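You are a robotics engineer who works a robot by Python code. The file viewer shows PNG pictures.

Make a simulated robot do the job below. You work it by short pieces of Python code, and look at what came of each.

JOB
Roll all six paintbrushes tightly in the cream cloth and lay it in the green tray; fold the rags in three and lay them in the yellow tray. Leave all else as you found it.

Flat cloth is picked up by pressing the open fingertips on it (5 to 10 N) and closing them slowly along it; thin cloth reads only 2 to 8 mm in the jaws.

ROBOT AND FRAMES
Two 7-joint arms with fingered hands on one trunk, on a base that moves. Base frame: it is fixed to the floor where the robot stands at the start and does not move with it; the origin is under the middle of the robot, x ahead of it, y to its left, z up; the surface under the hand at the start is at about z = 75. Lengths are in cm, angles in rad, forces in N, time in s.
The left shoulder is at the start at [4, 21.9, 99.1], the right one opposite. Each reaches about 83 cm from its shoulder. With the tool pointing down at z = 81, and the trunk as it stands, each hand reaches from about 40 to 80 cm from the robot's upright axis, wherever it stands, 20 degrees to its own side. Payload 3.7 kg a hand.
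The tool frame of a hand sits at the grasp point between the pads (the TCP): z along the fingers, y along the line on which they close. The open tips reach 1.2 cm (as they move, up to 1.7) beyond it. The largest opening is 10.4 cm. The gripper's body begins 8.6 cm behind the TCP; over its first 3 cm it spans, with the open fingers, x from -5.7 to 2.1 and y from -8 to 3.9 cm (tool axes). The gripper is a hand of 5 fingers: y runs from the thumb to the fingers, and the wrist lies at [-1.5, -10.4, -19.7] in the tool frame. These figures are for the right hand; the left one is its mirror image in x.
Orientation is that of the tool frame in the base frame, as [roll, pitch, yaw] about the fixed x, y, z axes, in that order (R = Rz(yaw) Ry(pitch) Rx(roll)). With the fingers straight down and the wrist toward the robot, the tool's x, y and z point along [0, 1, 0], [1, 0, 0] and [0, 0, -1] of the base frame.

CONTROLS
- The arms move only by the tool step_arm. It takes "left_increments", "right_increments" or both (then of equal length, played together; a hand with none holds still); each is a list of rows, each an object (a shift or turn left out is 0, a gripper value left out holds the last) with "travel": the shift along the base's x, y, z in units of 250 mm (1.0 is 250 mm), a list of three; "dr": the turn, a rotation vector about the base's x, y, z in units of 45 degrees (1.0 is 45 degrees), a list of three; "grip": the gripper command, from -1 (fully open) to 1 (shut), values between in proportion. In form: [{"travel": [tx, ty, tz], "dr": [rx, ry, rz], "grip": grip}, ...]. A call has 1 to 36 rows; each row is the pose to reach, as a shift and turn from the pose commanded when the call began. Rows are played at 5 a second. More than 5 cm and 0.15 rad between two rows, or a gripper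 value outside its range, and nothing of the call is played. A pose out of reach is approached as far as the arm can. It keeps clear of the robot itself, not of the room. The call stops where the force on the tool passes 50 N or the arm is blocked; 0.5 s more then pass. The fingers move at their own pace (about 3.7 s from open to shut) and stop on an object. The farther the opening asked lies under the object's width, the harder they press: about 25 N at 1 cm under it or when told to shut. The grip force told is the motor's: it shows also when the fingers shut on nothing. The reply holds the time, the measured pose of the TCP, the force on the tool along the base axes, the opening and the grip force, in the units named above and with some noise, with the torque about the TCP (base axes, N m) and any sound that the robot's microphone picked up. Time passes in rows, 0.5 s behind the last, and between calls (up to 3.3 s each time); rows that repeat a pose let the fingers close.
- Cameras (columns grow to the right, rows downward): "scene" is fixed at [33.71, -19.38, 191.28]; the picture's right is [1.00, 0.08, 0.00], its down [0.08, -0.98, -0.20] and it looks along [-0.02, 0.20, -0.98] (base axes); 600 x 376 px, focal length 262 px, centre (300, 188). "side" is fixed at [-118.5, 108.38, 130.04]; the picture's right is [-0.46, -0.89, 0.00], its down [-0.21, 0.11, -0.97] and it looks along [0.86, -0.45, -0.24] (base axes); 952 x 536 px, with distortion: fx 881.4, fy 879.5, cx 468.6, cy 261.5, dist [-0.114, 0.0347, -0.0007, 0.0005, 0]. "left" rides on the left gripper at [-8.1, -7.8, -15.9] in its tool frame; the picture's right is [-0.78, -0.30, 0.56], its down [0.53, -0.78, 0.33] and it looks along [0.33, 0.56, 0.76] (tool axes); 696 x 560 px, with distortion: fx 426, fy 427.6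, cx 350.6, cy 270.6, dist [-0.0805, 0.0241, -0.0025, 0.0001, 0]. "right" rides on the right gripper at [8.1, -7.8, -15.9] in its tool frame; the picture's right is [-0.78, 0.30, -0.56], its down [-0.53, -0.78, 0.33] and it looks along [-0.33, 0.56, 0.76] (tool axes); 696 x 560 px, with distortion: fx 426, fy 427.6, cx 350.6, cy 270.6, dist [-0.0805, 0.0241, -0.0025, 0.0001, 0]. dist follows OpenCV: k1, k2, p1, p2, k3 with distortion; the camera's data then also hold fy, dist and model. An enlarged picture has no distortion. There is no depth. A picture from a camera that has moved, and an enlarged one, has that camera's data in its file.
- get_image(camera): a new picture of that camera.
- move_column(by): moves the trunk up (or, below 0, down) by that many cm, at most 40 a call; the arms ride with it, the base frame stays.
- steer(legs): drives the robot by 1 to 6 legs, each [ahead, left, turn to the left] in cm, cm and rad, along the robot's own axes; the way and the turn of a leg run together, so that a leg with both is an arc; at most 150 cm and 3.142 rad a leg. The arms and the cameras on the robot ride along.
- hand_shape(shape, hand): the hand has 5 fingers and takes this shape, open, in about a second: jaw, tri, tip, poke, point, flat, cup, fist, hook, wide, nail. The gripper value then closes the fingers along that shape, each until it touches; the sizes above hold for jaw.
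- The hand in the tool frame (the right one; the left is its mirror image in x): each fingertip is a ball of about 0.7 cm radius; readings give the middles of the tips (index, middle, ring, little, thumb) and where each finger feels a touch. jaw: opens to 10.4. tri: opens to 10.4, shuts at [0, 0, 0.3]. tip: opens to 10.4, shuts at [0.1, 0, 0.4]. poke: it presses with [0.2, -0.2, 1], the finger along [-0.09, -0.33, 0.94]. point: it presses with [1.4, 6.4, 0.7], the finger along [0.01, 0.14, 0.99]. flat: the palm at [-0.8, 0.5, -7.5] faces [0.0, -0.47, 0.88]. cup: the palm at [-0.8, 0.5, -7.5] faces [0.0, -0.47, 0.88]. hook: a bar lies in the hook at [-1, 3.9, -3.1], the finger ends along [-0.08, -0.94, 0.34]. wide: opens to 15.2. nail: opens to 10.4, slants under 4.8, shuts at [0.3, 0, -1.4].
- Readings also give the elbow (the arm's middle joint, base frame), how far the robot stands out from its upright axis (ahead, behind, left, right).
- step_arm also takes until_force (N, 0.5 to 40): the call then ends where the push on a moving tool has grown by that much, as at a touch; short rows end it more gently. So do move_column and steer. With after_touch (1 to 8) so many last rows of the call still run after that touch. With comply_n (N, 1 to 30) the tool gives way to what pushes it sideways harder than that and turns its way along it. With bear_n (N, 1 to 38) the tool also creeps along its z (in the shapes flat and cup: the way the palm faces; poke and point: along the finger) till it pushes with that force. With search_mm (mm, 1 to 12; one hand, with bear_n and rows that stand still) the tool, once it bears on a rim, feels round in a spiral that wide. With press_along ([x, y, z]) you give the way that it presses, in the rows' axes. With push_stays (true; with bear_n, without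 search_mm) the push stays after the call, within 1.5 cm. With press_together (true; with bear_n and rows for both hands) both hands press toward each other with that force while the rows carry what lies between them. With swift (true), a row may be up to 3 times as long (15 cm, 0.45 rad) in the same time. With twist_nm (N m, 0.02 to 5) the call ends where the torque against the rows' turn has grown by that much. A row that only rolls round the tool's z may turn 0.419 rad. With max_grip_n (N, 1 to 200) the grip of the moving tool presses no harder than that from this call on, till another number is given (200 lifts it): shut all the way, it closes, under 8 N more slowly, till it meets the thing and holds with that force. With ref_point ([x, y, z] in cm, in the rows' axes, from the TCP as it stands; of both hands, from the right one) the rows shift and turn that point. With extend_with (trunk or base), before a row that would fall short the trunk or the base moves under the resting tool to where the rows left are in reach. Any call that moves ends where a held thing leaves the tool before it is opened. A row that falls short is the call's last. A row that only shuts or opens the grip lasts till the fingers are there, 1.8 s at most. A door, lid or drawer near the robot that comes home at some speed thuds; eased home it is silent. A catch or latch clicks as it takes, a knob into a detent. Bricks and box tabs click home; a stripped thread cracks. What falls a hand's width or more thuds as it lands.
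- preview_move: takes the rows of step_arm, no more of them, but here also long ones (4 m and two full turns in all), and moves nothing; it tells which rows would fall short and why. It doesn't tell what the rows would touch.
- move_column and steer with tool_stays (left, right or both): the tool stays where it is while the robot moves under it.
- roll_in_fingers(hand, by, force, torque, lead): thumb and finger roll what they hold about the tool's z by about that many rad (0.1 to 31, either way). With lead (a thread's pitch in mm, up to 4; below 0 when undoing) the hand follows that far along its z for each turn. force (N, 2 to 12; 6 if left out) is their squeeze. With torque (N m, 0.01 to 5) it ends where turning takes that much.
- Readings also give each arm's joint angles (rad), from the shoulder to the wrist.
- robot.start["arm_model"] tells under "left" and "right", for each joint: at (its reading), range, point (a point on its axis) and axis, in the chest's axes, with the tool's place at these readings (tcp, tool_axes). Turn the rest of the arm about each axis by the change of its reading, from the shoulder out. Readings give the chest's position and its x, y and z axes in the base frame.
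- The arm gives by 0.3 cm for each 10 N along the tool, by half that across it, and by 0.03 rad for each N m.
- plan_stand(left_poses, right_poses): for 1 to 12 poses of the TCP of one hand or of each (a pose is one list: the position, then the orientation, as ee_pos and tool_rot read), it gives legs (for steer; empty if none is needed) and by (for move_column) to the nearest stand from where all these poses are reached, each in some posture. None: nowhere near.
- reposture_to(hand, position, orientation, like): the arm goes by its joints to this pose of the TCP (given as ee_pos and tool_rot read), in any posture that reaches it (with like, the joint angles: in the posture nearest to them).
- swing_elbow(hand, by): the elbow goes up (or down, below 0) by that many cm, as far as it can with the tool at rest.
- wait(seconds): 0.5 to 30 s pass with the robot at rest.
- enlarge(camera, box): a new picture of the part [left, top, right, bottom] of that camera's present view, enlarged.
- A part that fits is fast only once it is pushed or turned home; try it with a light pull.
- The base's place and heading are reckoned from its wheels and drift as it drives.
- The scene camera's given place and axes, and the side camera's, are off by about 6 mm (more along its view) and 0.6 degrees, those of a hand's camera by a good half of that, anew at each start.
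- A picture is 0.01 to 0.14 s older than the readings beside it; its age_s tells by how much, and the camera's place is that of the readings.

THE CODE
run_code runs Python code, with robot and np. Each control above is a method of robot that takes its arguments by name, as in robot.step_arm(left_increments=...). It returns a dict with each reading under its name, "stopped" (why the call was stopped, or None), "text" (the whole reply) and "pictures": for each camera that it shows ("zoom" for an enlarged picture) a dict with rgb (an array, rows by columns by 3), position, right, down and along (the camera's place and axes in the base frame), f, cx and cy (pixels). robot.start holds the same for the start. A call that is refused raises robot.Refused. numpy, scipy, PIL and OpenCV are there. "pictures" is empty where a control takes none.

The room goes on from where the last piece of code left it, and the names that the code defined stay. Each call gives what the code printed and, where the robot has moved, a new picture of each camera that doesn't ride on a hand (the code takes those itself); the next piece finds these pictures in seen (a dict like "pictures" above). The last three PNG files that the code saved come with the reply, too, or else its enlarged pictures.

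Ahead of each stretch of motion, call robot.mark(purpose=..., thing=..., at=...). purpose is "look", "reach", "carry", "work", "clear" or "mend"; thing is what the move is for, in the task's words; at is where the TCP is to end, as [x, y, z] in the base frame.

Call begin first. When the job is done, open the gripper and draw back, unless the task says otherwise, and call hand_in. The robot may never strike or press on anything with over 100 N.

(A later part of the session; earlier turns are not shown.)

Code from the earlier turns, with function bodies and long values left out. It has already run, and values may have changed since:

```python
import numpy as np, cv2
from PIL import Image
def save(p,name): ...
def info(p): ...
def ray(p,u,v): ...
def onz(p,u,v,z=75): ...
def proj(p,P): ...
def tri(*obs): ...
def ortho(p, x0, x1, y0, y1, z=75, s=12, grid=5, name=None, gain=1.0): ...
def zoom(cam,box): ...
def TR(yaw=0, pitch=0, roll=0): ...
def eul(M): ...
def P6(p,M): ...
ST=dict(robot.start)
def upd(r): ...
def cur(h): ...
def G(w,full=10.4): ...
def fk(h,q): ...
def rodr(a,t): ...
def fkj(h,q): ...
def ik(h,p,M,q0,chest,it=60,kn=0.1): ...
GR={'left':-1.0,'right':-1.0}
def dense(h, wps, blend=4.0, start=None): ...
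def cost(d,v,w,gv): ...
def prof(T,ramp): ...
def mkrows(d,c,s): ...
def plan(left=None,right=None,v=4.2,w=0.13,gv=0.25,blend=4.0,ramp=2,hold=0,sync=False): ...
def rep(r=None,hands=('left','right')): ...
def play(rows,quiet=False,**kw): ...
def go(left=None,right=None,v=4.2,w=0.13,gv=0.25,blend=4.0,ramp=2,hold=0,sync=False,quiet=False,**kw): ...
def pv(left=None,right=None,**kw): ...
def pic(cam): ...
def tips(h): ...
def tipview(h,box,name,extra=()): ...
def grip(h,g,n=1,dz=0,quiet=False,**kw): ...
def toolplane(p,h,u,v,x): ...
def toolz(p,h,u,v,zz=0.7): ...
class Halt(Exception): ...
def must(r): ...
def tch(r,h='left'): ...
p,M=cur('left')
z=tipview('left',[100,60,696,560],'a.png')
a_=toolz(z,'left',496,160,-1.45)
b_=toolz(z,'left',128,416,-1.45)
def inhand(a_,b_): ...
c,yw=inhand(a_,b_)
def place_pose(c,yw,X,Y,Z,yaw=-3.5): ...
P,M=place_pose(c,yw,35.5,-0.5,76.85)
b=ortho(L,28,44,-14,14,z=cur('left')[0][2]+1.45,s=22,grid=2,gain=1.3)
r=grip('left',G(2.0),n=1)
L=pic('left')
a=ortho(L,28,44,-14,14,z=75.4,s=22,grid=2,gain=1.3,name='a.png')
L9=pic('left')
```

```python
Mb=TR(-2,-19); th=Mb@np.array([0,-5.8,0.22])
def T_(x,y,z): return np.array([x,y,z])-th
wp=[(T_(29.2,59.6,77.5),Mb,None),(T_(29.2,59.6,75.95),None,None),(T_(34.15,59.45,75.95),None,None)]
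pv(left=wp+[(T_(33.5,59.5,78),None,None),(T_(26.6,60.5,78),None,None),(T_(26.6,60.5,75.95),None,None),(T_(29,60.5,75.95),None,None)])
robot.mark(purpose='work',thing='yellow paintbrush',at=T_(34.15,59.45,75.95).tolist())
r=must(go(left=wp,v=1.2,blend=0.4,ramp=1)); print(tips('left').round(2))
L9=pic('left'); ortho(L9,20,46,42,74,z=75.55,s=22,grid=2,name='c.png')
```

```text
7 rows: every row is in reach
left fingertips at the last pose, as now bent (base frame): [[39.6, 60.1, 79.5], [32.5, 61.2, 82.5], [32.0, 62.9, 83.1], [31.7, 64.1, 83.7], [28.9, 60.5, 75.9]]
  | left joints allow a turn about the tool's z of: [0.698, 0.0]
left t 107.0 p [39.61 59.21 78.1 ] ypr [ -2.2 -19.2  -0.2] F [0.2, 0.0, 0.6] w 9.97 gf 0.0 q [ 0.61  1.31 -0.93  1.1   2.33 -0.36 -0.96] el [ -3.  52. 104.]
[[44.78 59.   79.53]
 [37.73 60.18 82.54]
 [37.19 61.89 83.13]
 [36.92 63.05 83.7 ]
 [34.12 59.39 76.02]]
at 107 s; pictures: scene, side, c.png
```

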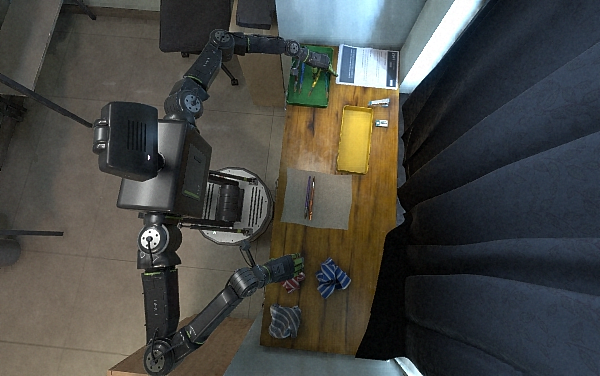

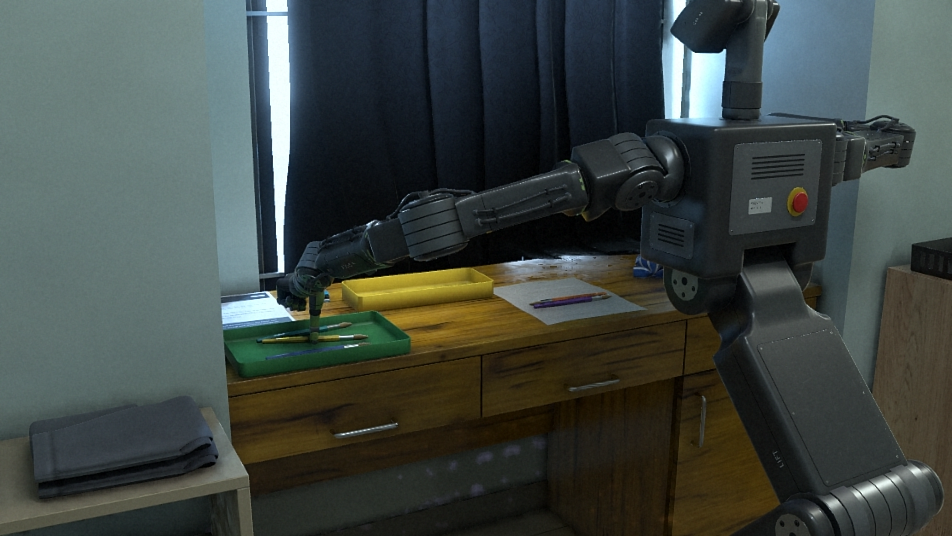

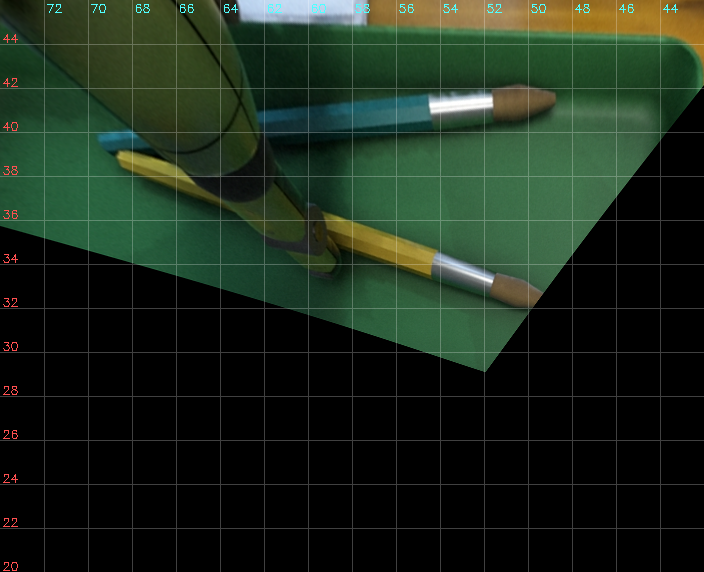

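```python
robot.mark(purpose='work',thing='blue paintbrush',at=T_(29.1,60.05,75.95).tolist())
th=Mb@np.array([0,-5.75,0.18])
r=must(go(left=[(T_(33.5,59.5,78.2),None,None),(T_(26.55,60.05,78.2),None,None),(T_(26.55,60.05,75.95),None,None),(T_(29.0,60.05,75.95),None,None)],v=1.5,blend=0.6,ramp=1,quiet=True))
robot.mark(purpose='reach',thing='yellow paintbrush',at=[35.2,59,74.3])
r=must(go(left=[(T_(28.8,60.05,79),None,G(8)),([35.1,59.0,77.5],TR(-19,0),G(2.0))],v=1.5,gv=0.11,blend=1.5,ramp=1,hold=1)); print(tips('left').round(2))
L9=pic('left'); ortho(L9,20,46,42,74,z=75.55,s=22,grid=2,name='c.png')
```

```text
| left joints allow a turn about the tool's z of: [0.349, -2.793]
left t 114.4 p [35.14 58.97 77.45] ypr [-18.9  -0.2   0.3] F [0.1, -0.1, 0.1] w 2.09 gf 0.0 q [ 0.5   1.09 -0.26  0.95  1.55 -1.1  -0.89] el [-0. 50. 99.]
[[36.61 58.08 78.78]
 [35.07 59.9  82.28]
 [35.25 61.62 83.05]
 [35.54 62.64 83.65]
 [33.38 59.4  78.98]]
at 114 s; pictures: scene, side, c.png
```

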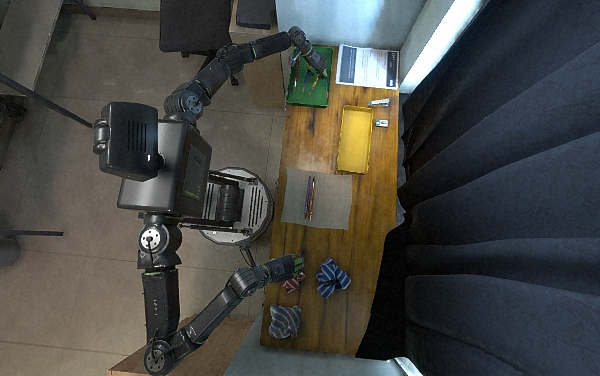

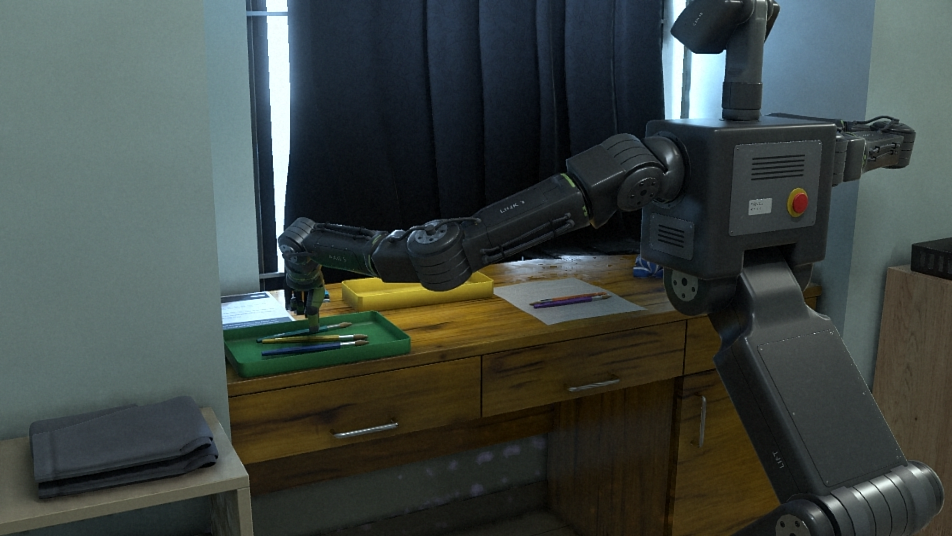

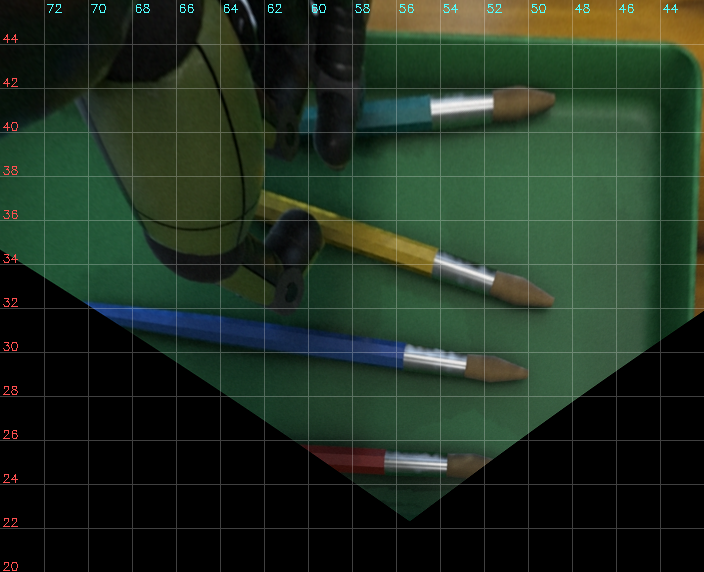

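```python
def pinch_brush(P,name):
    p,M=cur('left')
    r=must(go(left=[([P[0],P[1],76.0],None,None),([P[0],P[1],74.5],None,None)],v=1.2,blend=0.5,ramp=1,quiet=True))
    r=grip('left',GR['left'],n=3,bear_n=3); tch(r)
    if ST['left_ee_pos'][2]>74.55: raise Halt('stands high')
    r=grip('left',1.0,n=4,bear_n=3,max_grip_n=5); tch(r)
    robot.mark(purpose='carry',thing=name+' paintbrush',at=[35.5,-1,76])
    p,M=cur('left')
    r=must(go(left=[(p+[0,0,5],None,None)],v=1.0,ramp=1)); tch(r)
    return tipview('left',[100,60,696,560],'a.png')
z=pinch_brush([35.55,58.95],'yellow')
```

```text
| left joints allow a turn about the tool's z of: [0.349, -2.618]
left t 116.3 p [35.54 58.95 74.33] ypr [-18.9  -0.3   0.4] F [0.3, 0.4, 2.2] w 2.05 gf 0.1 q [ 0.52  1.03 -0.27  0.86  1.54 -1.06 -0.96] el [ 1. 49. 97.]
  tips [[-0.36, 1.77, -1.4], [0.89, -0.37, -4.67], [2.52, -0.69, -5.51], [3.56, -0.78, -6.1], [-0.16, -1.8, -1.54]] touch [[-0.66, 1.3, -0.7], None, None, None, [-0.19, -1.78, -0.68]]
  | left joints allow a turn about the tool's z of: [0.349, -2.618]
left t 118.4 p [35.52 58.92 74.3 ] ypr [-18.9  -0.3   0.3] F [0.6, -0.7, 2.8] w 0.86 gf 5.0 q [ 0.52  1.03 -0.26  0.86  1.54 -1.07 -0.96] el [ 1. 49. 97.]
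  tips [[-0.38, 1.0, -1.56], [0.89, -0.36, -5.73], [2.35, -0.57, -6.24], [3.59, -0.72, -6.92], [-0.23, -1.2, -1.5]] touch [[-0.51, 0.79, -1.25], None, None, None, [-0.19, -0.71, -1.52]]
  | left joints allow a turn about the tool's z of: [0.349, -2.793]
left t 120.0 p [35.51 58.93 79.22] ypr [-18.9  -0.3   0.4] F [0.0, -0.1, -0.2] w 0.85 gf 5.0 q [ 0.53  1.1  -0.25  0.97  1.53 -1.13 -0.86] el [-0. 50. 99.]
  tips [[-0.41, 1.0, -1.42], [0.89, -0.36, -5.73], [2.47, -0.56, -6.41], [3.76, -0.67, -6.96], [-0.23, -1.2, -1.5]] touch [[-0.31, 0.55, -1.47], None, None, None, [-0.3, -0.6, -1.48]]
at 120 s; pictures: scene, side, a.png
```

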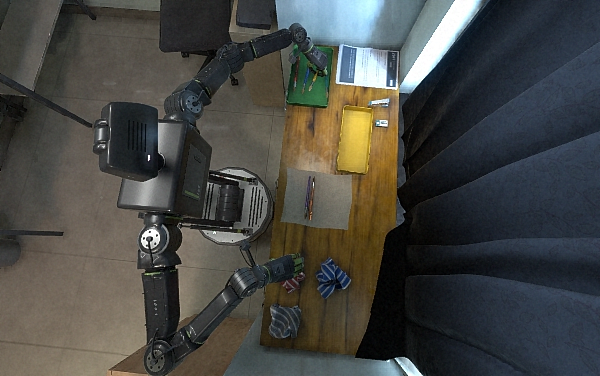

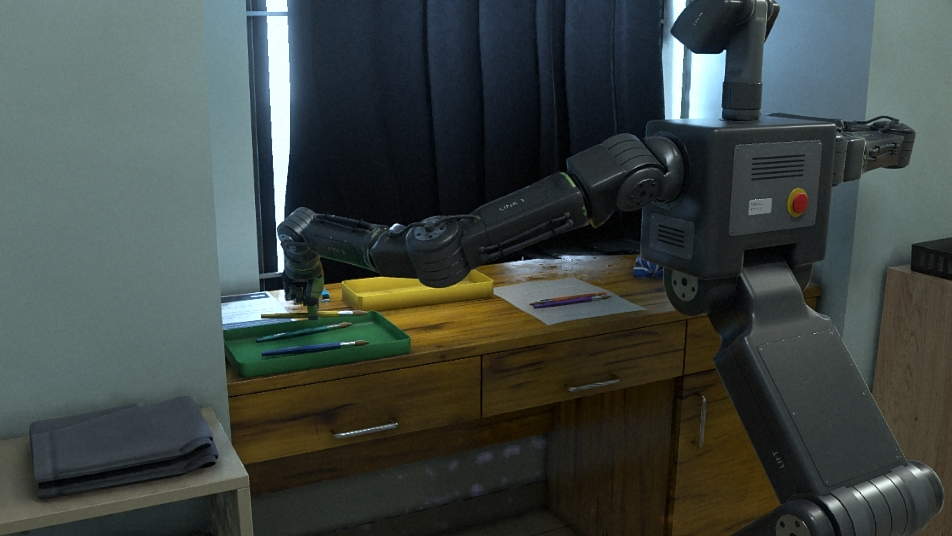

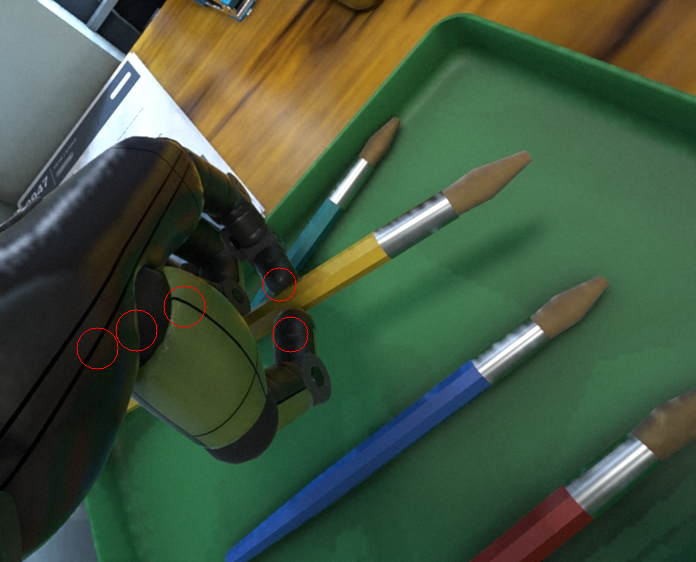

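```python
a_=toolz(z,'left',529,155,-1.45); b_=toolz(z,'left',130,404,-1.45); c,yw=inhand(a_,b_); print(a_,b_,c,yw)
P,M=place_pose(c,yw,35.85,-0.5,76.8,-3); print(P)
def carry(P,M):
    p,_=cur('left')
    r=must(go(left=[([p[0],52,80.7],None,None),(P+[0,4,4],M,None),(P+[0,0,1.2],None,None)],v=3.8,blend=4)); tch(r)
    L=pic('left'); a=ortho(L,28,44,-14,14,z=75.4,s=22,grid=2,gain=1.3); b=ortho(L,28,44,-14,14,z=cur('left')[0][2]+1.45,s=22,grid=2,gain=1.3); Image.fromarray(np.hstack([a,b])).save('c.png')
zc=zoom('scene',[285,168,345,228]); ortho(zc,28,44,-14,14,z=75.4,s=22,grid=2,gain=1.3,name='b.png')
carry(P,M)
```

```text
[-10.55  -0.07  -1.45] [ 9.06 -0.06 -1.45] [-0.45000131 -0.06484957 -1.45      ] -0.029217631079363465
[ 3.59380845e+01 -5.39643859e-02  7.53500000e+01]
  | left joints allow a turn about the tool's z of: [2.793, -0.873]
left t 124.6 p [3.596e+01 4.000e-02 7.651e+01] ypr [-3.   0.2 -0.1] F [0.1, -0.1, 0.0] w 0.83 gf 5.0 q [ 0.65  0.17 -0.92  1.74  0.13 -1.57  0.89] el [11. 26. 87.]
  tips [[-0.41, 1.0, -1.42], [0.89, -0.36, -5.73], [2.47, -0.56, -6.41], [3.76, -0.67, -6.96], [-0.23, -1.2, -1.5]] touch [[-0.36, 0.5, -1.4], None, None, None, [-0.21, -0.62, -1.49]]
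at 125 s; pictures: scene, side, b.png, c.png
```

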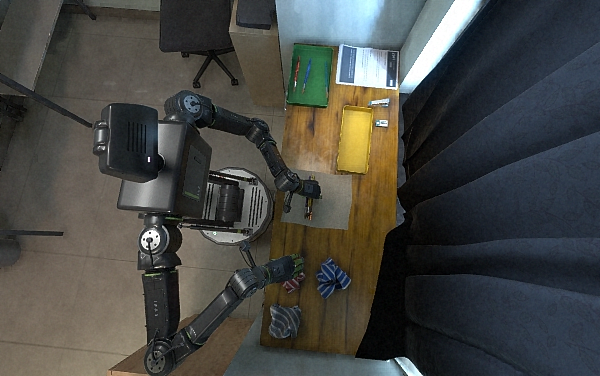

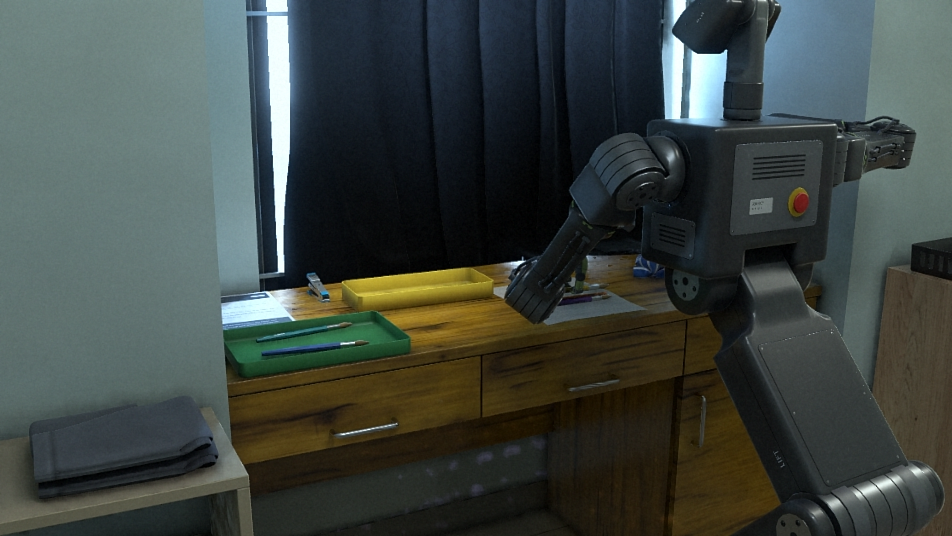

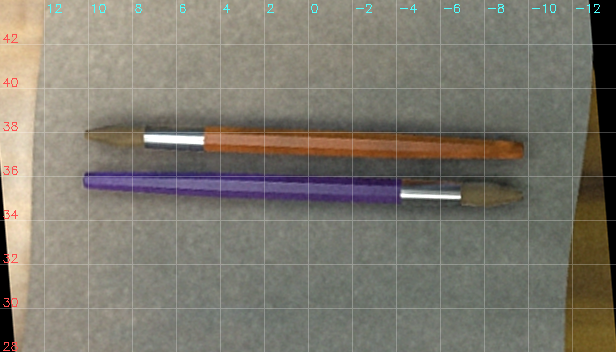

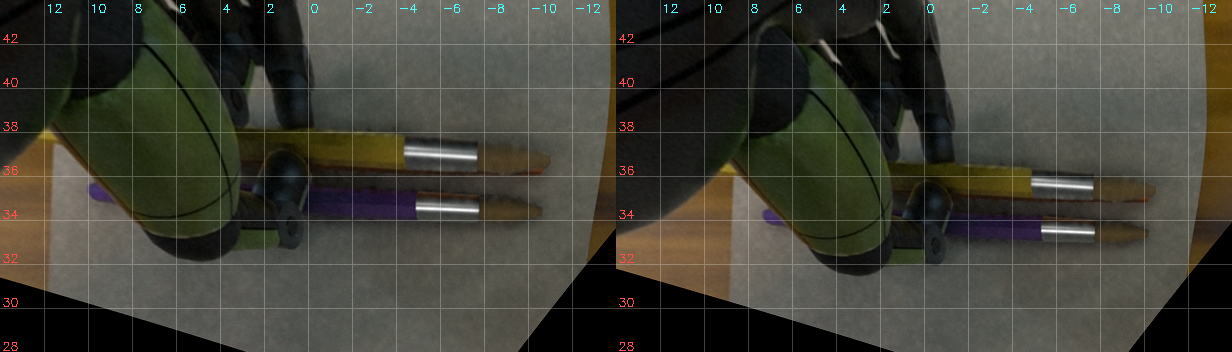

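```python
np.set_printoptions(suppress=True,precision=2)
r=must(go(left=[(P,None,None)],v=0.7,ramp=1,quiet=True))
robot.mark(purpose='clear',thing='yellow paintbrush',at=[35.9,0,80])
r=grip('left',G(2.0),n=1); 
robot.mark(purpose='reach',thing='blue paintbrush',at=[30.3,60.1,74.3])
must(go(left=[(P+[0,0,5],None,None),([30.3,53,81.5],TR(-8.3,0),None),([30.3,60.1,77.5],None,None)],blend=4)); print(tips('left').round(2))
L9=pic('left'); ortho(L9,20,46,42,74,z=75.55,s=22,grid=2,name='c.png')
zc=zoom('scene',[285,168,345,228]); ortho(zc,28,44,-14,14,z=75.4,s=22,grid=2,gain=1.3,name='b.png'); save(zoom('side',[510,270,630,338]),'a.png')
```

```text
| left joints allow a turn about the tool's z of: [2.793, -1.047]
left t 126.8 p [35.88 -0.07 75.37] ypr [-3.   0.2 -0.1] F [0.1, -0.1, 0.1] w 2.0 gf 0.1 q [ 0.63  0.17 -0.93  1.72  0.11 -1.54  0.9 ] el [10. 26. 86.]
  | left joints allow a turn about the tool's z of: [0.873, -2.967]
left t 131.7 p [30.38 60.13 77.5 ] ypr [-8.1 -0.1  0.1] F [0.2, -0.1, 0.0] w 2.0 gf 0.0 q [ 0.04  1.27 -0.06  1.22  1.64 -0.88 -0.61] el [ -7.  52. 102.]
[[31.97 59.64 78.81]
 [30.12 61.07 82.19]
 [30.   62.69 82.92]
 [30.13 63.91 83.79]
 [28.57 60.16 78.97]]
at 132 s; pictures: scene, side, c.png, b.png, a.png
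```

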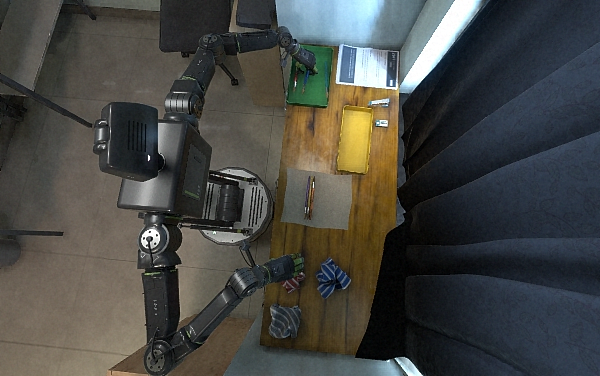

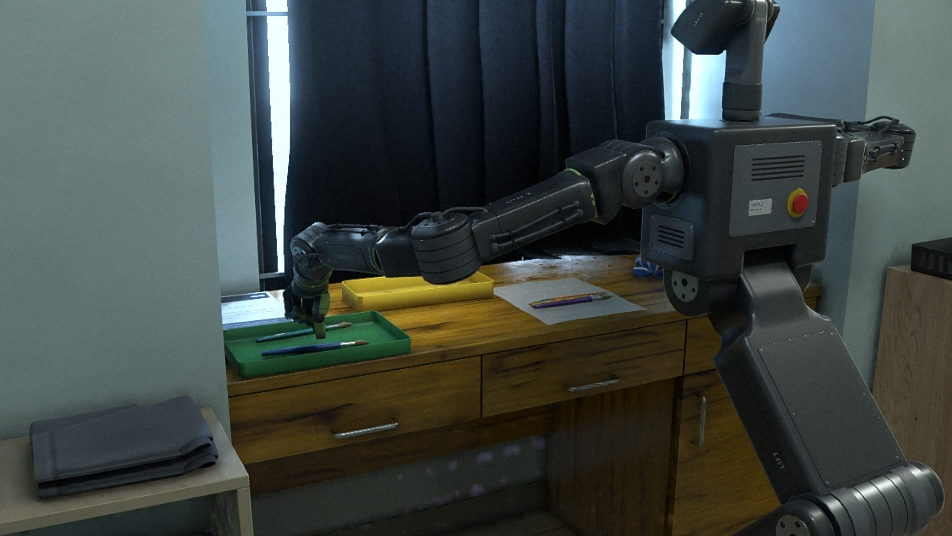

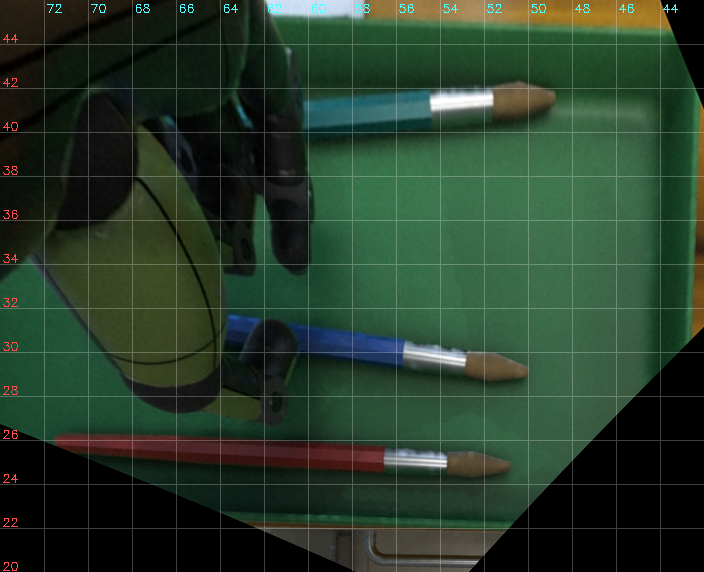

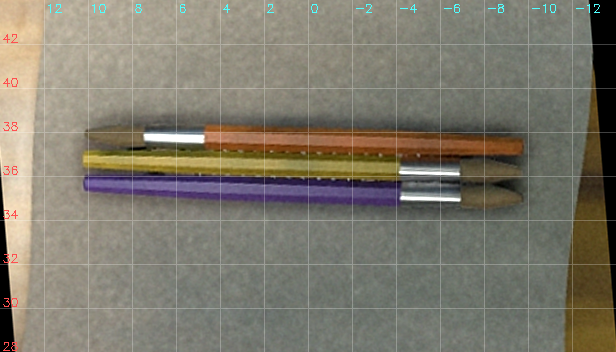

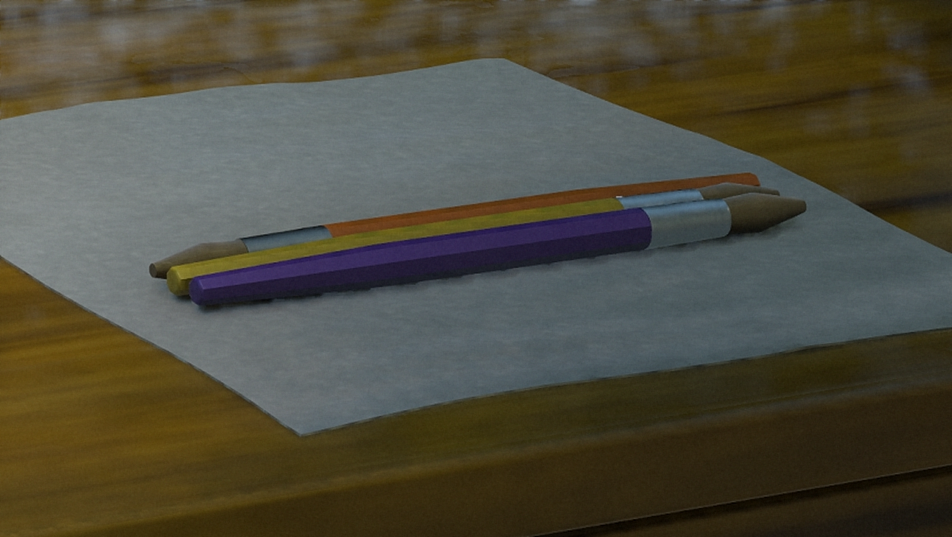

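```python
z=pinch_brush([30.45,60.1],'blue')
```

```text
| left joints allow a turn about the tool's z of: [0.698, -2.793]
left t 133.8 p [30.43 60.06 74.33] ypr [-8.1 -0.2  0. ] F [0.1, -0.5, 2.9] w 2.03 gf 0.2 q [ 0.09  1.19 -0.1   1.16  1.61 -0.86 -0.66] el [-6. 51. 99.]
  tips [[-0.33, 1.67, -1.32], [0.9, -0.38, -4.69], [2.49, -0.73, -5.42], [3.72, -0.77, -6.28], [-0.22, -1.79, -1.47]] touch [[-0.69, 1.23, -0.7], None, None, None, [-0.22, -1.78, -0.74]]
  | left joints allow a turn about the tool's z of: [0.698, -2.793]
left t 135.7 p [30.45 60.07 74.32] ypr [-8.  -0.3  0.1] F [0.7, -0.3, 3.0] w 0.83 gf 5.2 q [ 0.09  1.19 -0.1   1.16  1.61 -0.86 -0.66] el [-6. 51. 99.]
  tips [[-0.37, 0.97, -1.36], [0.9, -0.35, -5.58], [2.5, -0.74, -6.24], [3.71, -0.66, -6.93], [-0.24, -1.29, -1.67]] touch [[-0.42, 0.91, -1.1], None, None, None, [-0.31, -0.59, -1.5]]
  | left joints allow a turn about the tool's z of: [0.873, -2.967]
left t 137.2 p [30.36 60.02 79.14] ypr [-8.1 -0.1 -0. ] F [-0.1, -0.4, -0.3] w 0.79 gf 4.7 q [ 0.02  1.3  -0.03  1.25  1.65 -0.9  -0.58] el [ -7.  52. 102.]
  tips [[-0.2, 1.03, -1.44], [0.93, -0.3, -5.68], [2.47, -0.64, -6.47], [3.71, -0.58, -6.91], [-0.33, -1.26, -1.58]] touch [[-0.27, 0.52, -1.44], None, None, None, [-0.34, -0.56, -1.43]]
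at 137 s; pictures: scene, side, a.png
```

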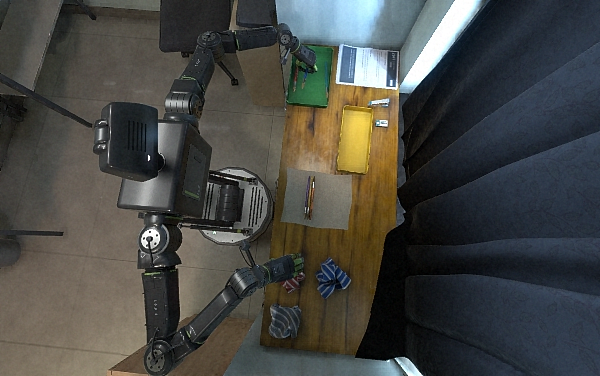

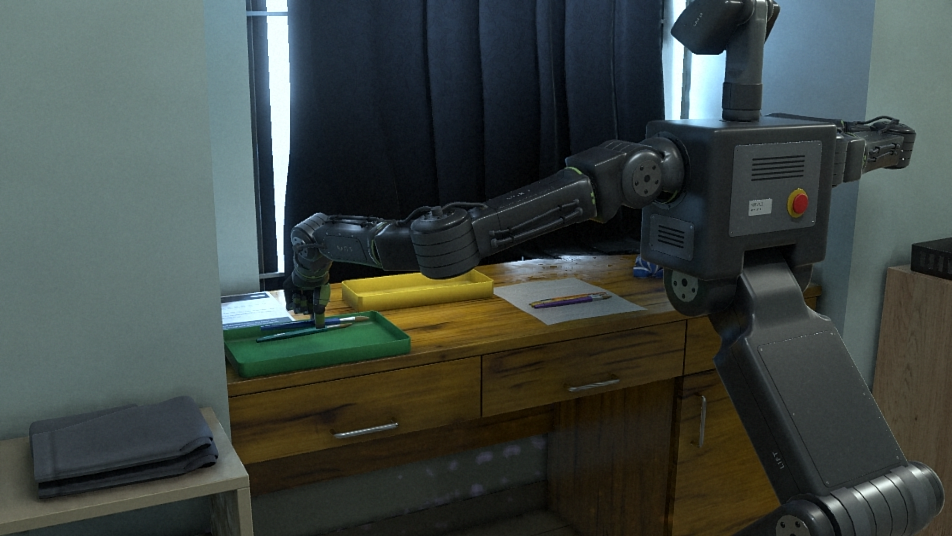

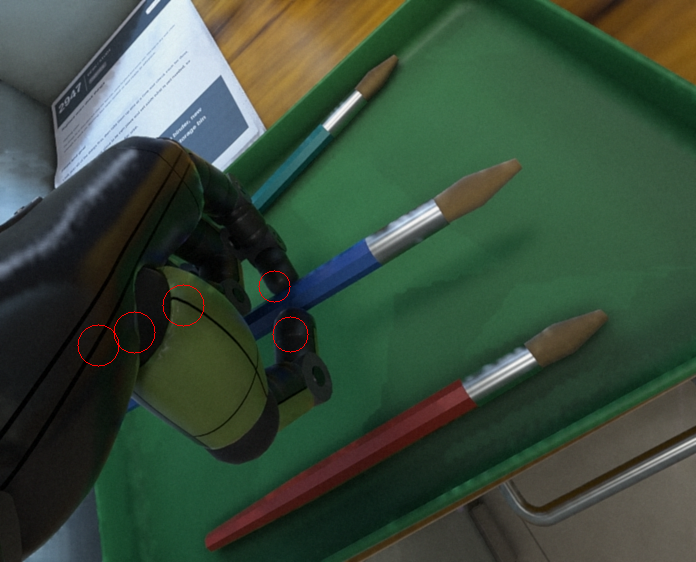

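```python
a_=toolz(z,'left',520,163,-1.45); b_=toolz(z,'left',132,403,-1.45); c,yw=inhand(a_,b_); print(a_,b_,c,yw)
P,M=place_pose(c,yw,36.45,-0.5,76.75,-2.5); print(P)
carry(P,M)
```

```text
[-10.22  -0.15  -1.45] [ 8.89 -0.09 -1.45] [-0.12 -0.12 -1.45] -0.1798919662279337
[36.57 -0.38 75.3 ]
  | left joints allow a turn about the tool's z of: [2.618, -0.873]
left t 142.2 p [36.68 -0.36 76.53] ypr [-2.8  0.1 -0.1] F [-0.1, -0.1, 0.0] w 0.76 gf 5.3 q [ 0.66  0.15 -0.92  1.7   0.12 -1.56  0.89] el [11. 25. 87.]
  tips [[-0.34, 1.05, -1.34], [0.93, -0.3, -5.68], [2.53, -0.49, -6.32], [3.71, -0.58, -6.91], [-0.22, -1.33, -1.51]] touch [[-0.35, 0.53, -1.42], None, None, None, [-0.32, -0.67, -1.49]]
at 142 s; pictures: scene, side, c.png
```

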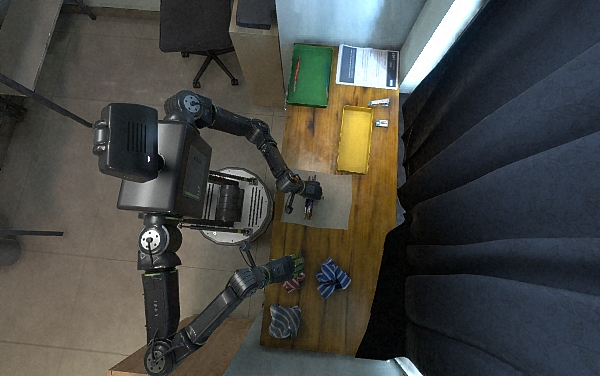

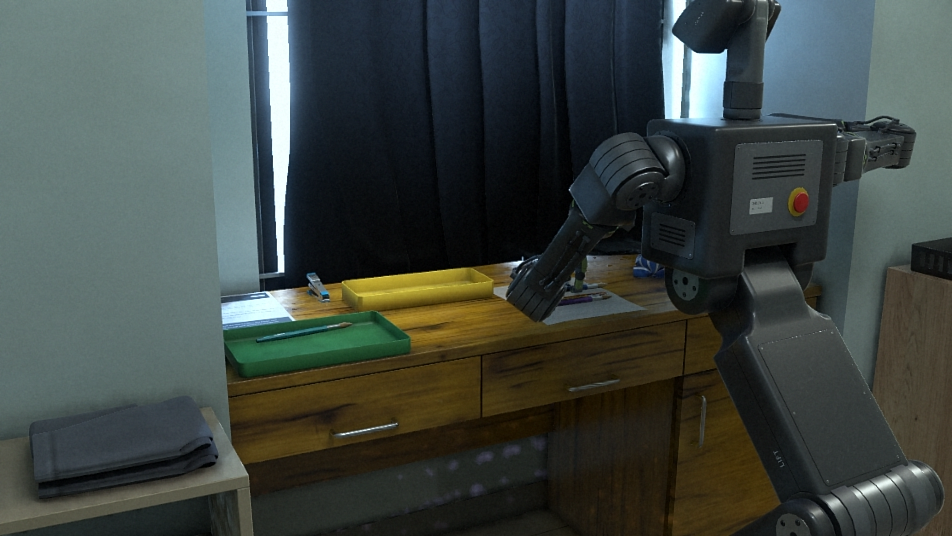

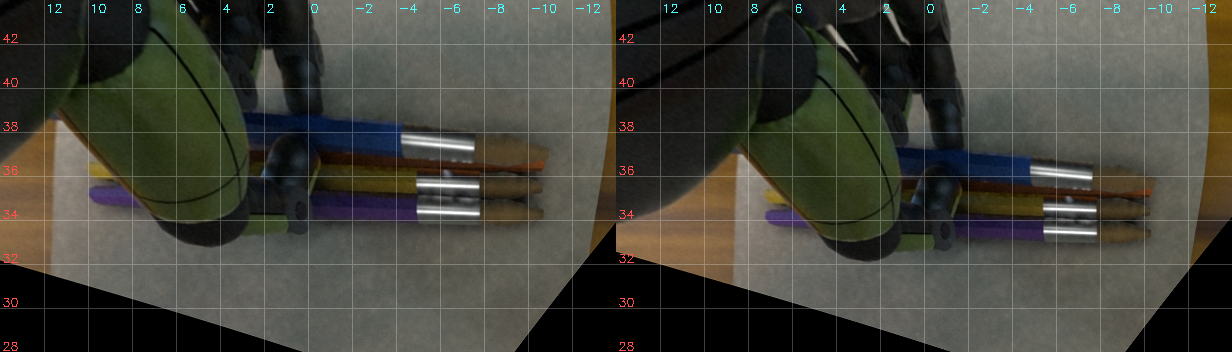

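```python
r=must(go(left=[(P+[0.03,0,0.03],TR(-1.2),None)],v=0.6,ramp=1,quiet=True))
robot.mark(purpose='clear',thing='blue paintbrush',at=[36.6,-0.4,80])
r=grip('left',G(1.9),n=1); 
robot.mark(purpose='reach',thing='red paintbrush',at=T_(23.7,60.8,76).tolist())
Mb=TR(-2,-8); th=Mb@np.array([0,-5.75,0.18])
wp=[(P+[0,0,5],None,G(3)),(T_(23.7,54,82),Mb,-1),(T_(23.7,60.8,79.6),None,-1)]
pv(left=wp+[(T_(23.7,60.8,76),None,None),(T_(27.3,60.8,76),None,None)])
must(go(left=wp,blend=4)); print(tips('left').round(2))
L9=pic('left'); ortho(L9,18,46,42,74,z=75.55,s=22,grid=2,name='c.png')
zc=zoom('scene',[285,168,345,228]); ortho(zc,28,44,-14,14,z=75.4,s=22,grid=2,gain=1.3,name='b.png'); save(zoom('side',[510,270,630,338]),'a.png')
```

```text
| left joints allow a turn about the tool's z of: [2.618, -1.047]
left t 144.3 p [36.54 -0.38 75.3 ] ypr [-1.2 -0.1  0.2] F [0.3, -0.1, 0.5] w 1.94 gf 0.1 q [ 0.64  0.15 -0.93  1.68  0.09 -1.55  0.92] el [11. 25. 86.]
20 rows: every row is in reach
left fingertips at the last pose, as now bent (base frame): [[34.4, 60.3, 78.6], [31.9, 61.6, 82.4], [31.6, 63.2, 83.1], [31.5, 64.4, 83.6], [31.0, 60.5, 78.2]]
  | left joints allow a turn about the tool's z of: [1.222, -3.316]
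left t 149.0 p [29.41 60.57 80.51] ypr [-1.7 -8.  -0.2] F [-0.1, 0.1, 0.1] w 10.37 gf 0.1 q [-0.4   1.26  0.38  1.39  1.63 -0.74 -0.48] el [-11.  52. 102.]
[[35.07 60.42 81.07]
 [28.44 61.45 85.21]
 [28.07 63.19 85.8 ]
 [27.78 64.25 86.51]
 [23.52 60.75 79.5 ]]
at 149 s; pictures: scene, side, c.png, b.png, a.png
```

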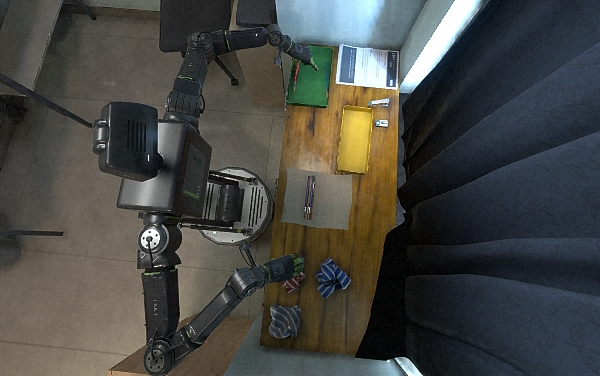

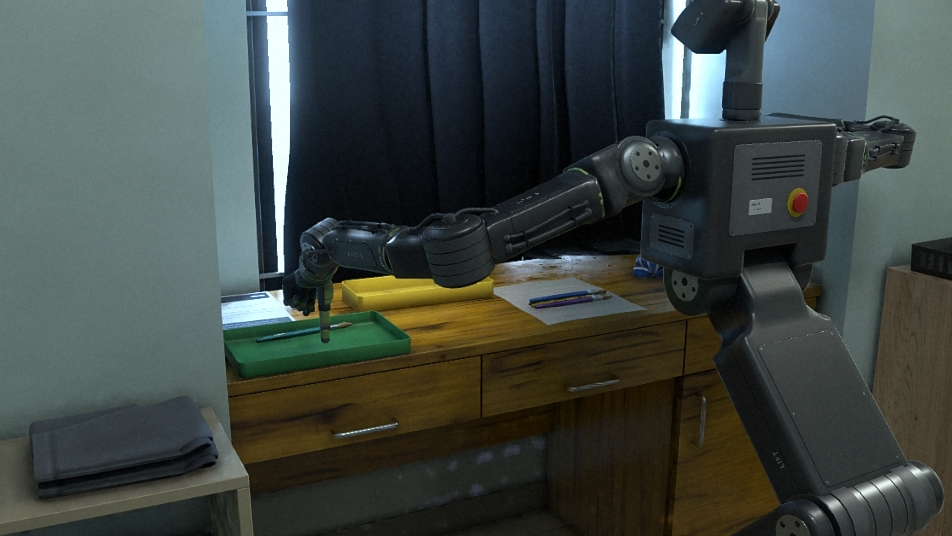

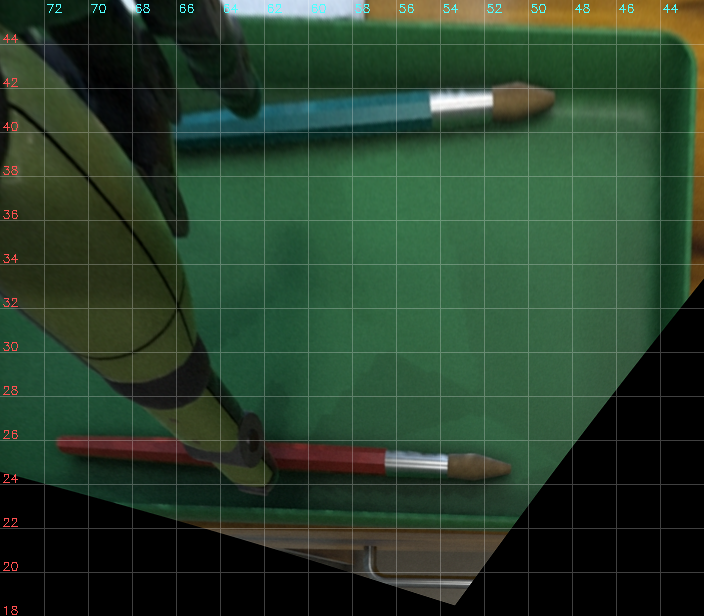

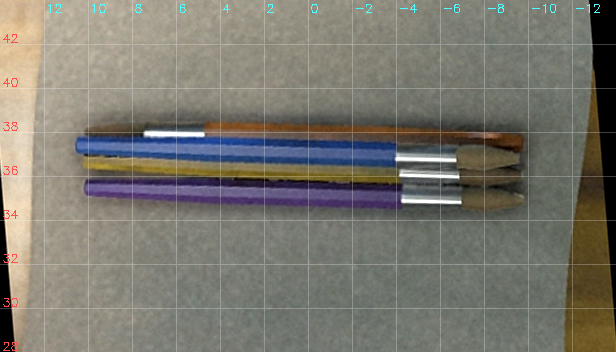

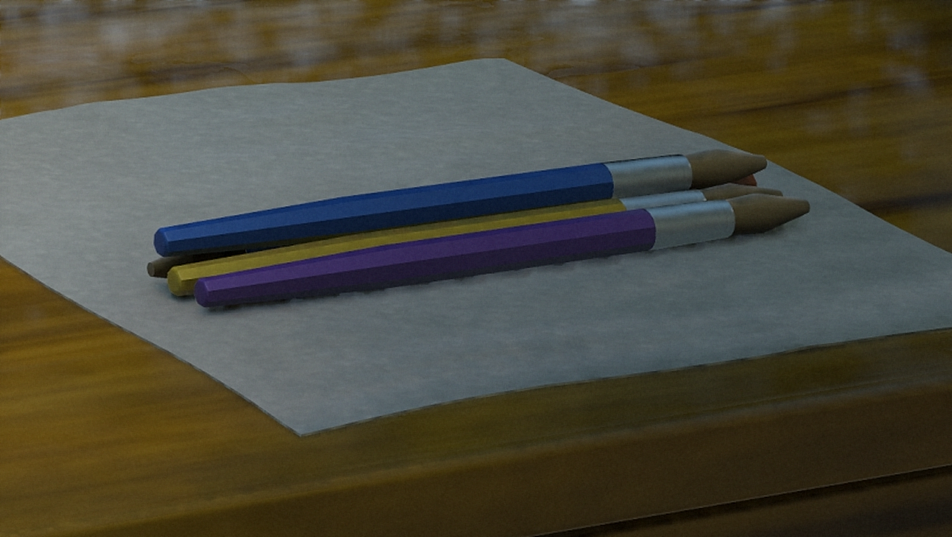

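```python
robot.mark(purpose='work',thing='red paintbrush',at=T_(27.3,60.7,76).tolist())
th=Mb@np.array([0,-5.85,0.19])
r=must(go(left=[(T_(23.7,60.7,76.0),None,None),(T_(27.3,60.7,75.95),None,None)],v=1.3,blend=0.4,ramp=1))
robot.mark(purpose='reach',thing='red paintbrush',at=[28.7,61,74.3])
r=must(go(left=[(T_(27.0,60.7,78.5),None,G(9)),([28.9,61,77.6],TR(-3,0),G(2.0))],v=1.5,gv=0.11,blend=1.5,ramp=1,hold=1)); print(tips('left').round(2))
L9=pic('left'); ortho(L9,20,46,42,74,z=75.55,s=22,grid=2,name='c.png')
```

```text
| left joints allow a turn about the tool's z of: [0.873, -0.175]
left t 150.9 p [33.07 60.5  76.95] ypr [-1.7 -7.9 -0.2] F [-0.1, -0.1, 0.0] w 10.37 gf 0.1 q [ 0.03  1.18 -0.01  1.21  1.58 -0.74 -0.54] el [-7. 51. 99.]
  | left joints allow a turn about the tool's z of: [0.873, -0.175]
left t 154.7 p [28.9  61.02 77.62] ypr [-2.9 -0.4  0. ] F [0.2, -0.1, 0.2] w 2.02 gf 0.1 q [-0.16  1.3   0.07  1.28  1.64 -0.8  -0.5 ] el [ -9.  52. 103.]
[[30.44 60.66 79.04]
 [28.58 61.87 82.42]
 [28.33 63.46 83.16]
 [28.16 64.67 83.81]
 [27.08 60.99 79.19]]
at 155 s; pictures: scene, side, c.png
```

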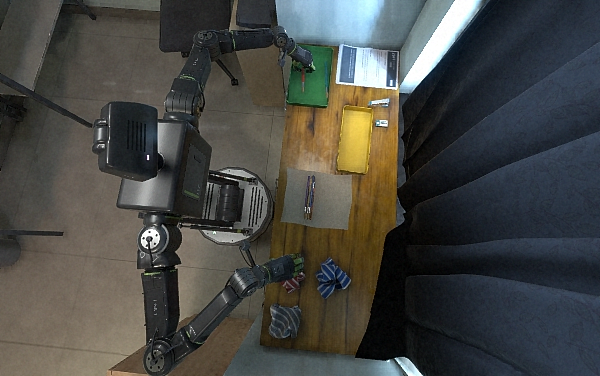

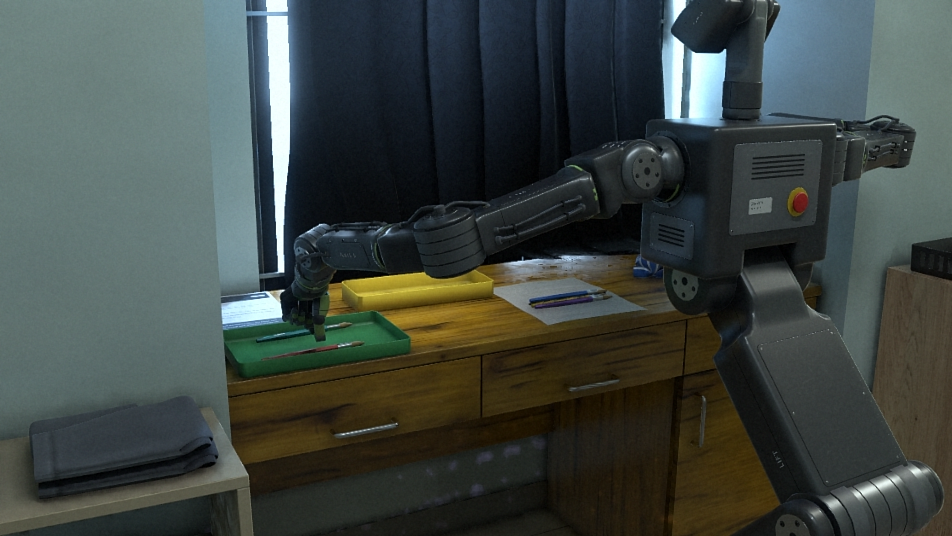

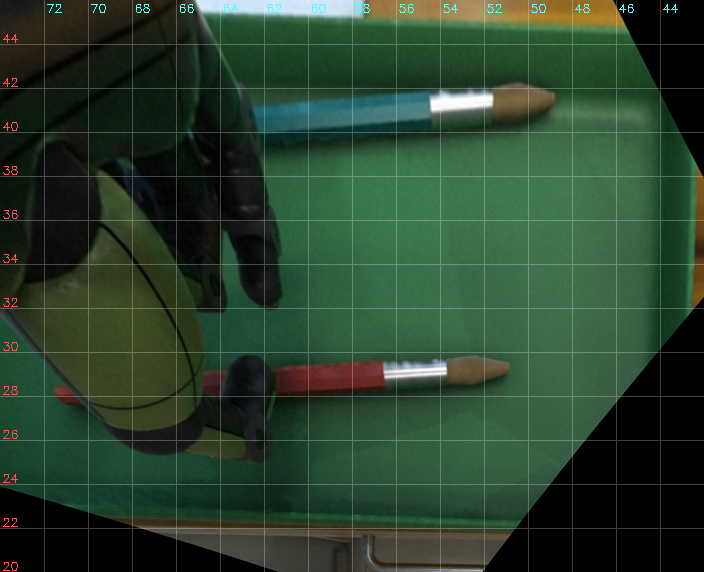

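```python
def pinch_brush(P,name,yaw):
    r=must(go(left=[([P[0],P[1],76.0],TR(yaw),None),([P[0],P[1],74.5],None,None)],v=1.2,w=0.06,blend=0.5,ramp=1,quiet=True))
    r=grip('left',GR['left'],n=3,bear_n=3); tch(r)
    if ST['left_ee_pos'][2]>74.55: raise Halt('stands high')
    r=grip('left',1.0,n=4,bear_n=3,max_grip_n=5); tch(r)
    robot.mark(purpose='carry',thing=name+' paintbrush',at=[35.5,-1,76])
    p,M=cur('left')
    r=must(go(left=[(p+[0,0,5],None,None)],v=1.0,ramp=1)); tch(r)
    return tipview('left',[100,60,696,560],'a.png')
z=pinch_brush([28.6,61.15],'red',3)
zc=zoom('scene',[285,168,345,228]); ortho(zc,28,44,-14,14,z=75.4,s=22,grid=2,gain=1.3,name='b.png'); save(zoom('side',[510,270,630,338]),'c.png')
```

```text
| left joints allow a turn about the tool's z of: [0.873, -2.618]
left t 156.7 p [28.61 61.13 74.37] ypr [ 2.8  0.  -0.2] F [0.6, -0.6, 2.4] w 1.96 gf 0.0 q [-0.14  1.26  0.    1.27  1.54 -0.72 -0.36] el [ -9.  52. 101.]
  tips [[-0.23, 1.69, -1.43], [0.92, -0.41, -4.69], [2.52, -0.69, -5.55], [3.71, -0.89, -6.2], [-0.17, -1.84, -1.53]] touch [[-0.58, 1.28, -0.67], None, None, None, None]
  | left joints allow a turn about the tool's z of: [0.873, -2.618]
left t 158.8 p [28.58 61.11 74.29] ypr [ 2.8 -0.1 -0.2] F [0.9, -0.6, 2.7] w 0.79 gf 5.0 q [-0.14  1.26 -0.    1.27  1.54 -0.72 -0.37] el [ -9.  52. 101.]
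  tips [[-0.39, 0.96, -1.42], [0.92, -0.27, -5.72], [2.52, -0.59, -6.27], [3.62, -0.62, -6.91], [-0.3, -1.28, -1.59]] touch [[-0.52, 0.79, -1.1], None, None, None, [-0.37, -0.73, -1.52]]
  | left joints allow a turn about the tool's z of: [1.047, -0.524]
left t 160.4 p [28.54 61.1  79.16] ypr [ 2.8  0.1 -0.2] F [0.1, -0.3, 0.0] w 0.76 gf 5.2 q [-0.32  1.36  0.19  1.35  1.58 -0.77 -0.3 ] el [ -9.  53. 104.]
  tips [[-0.39, 0.96, -1.42], [0.92, -0.18, -5.71], [2.43, -0.55, -6.49], [3.7, -0.55, -6.86], [-0.3, -1.28, -1.59]] touch [[-0.31, 0.51, -1.43], None, None, None, [-0.28, -0.68, -1.49]]
at 160 s; pictures: scene, side, a.png, b.png, c.png
```

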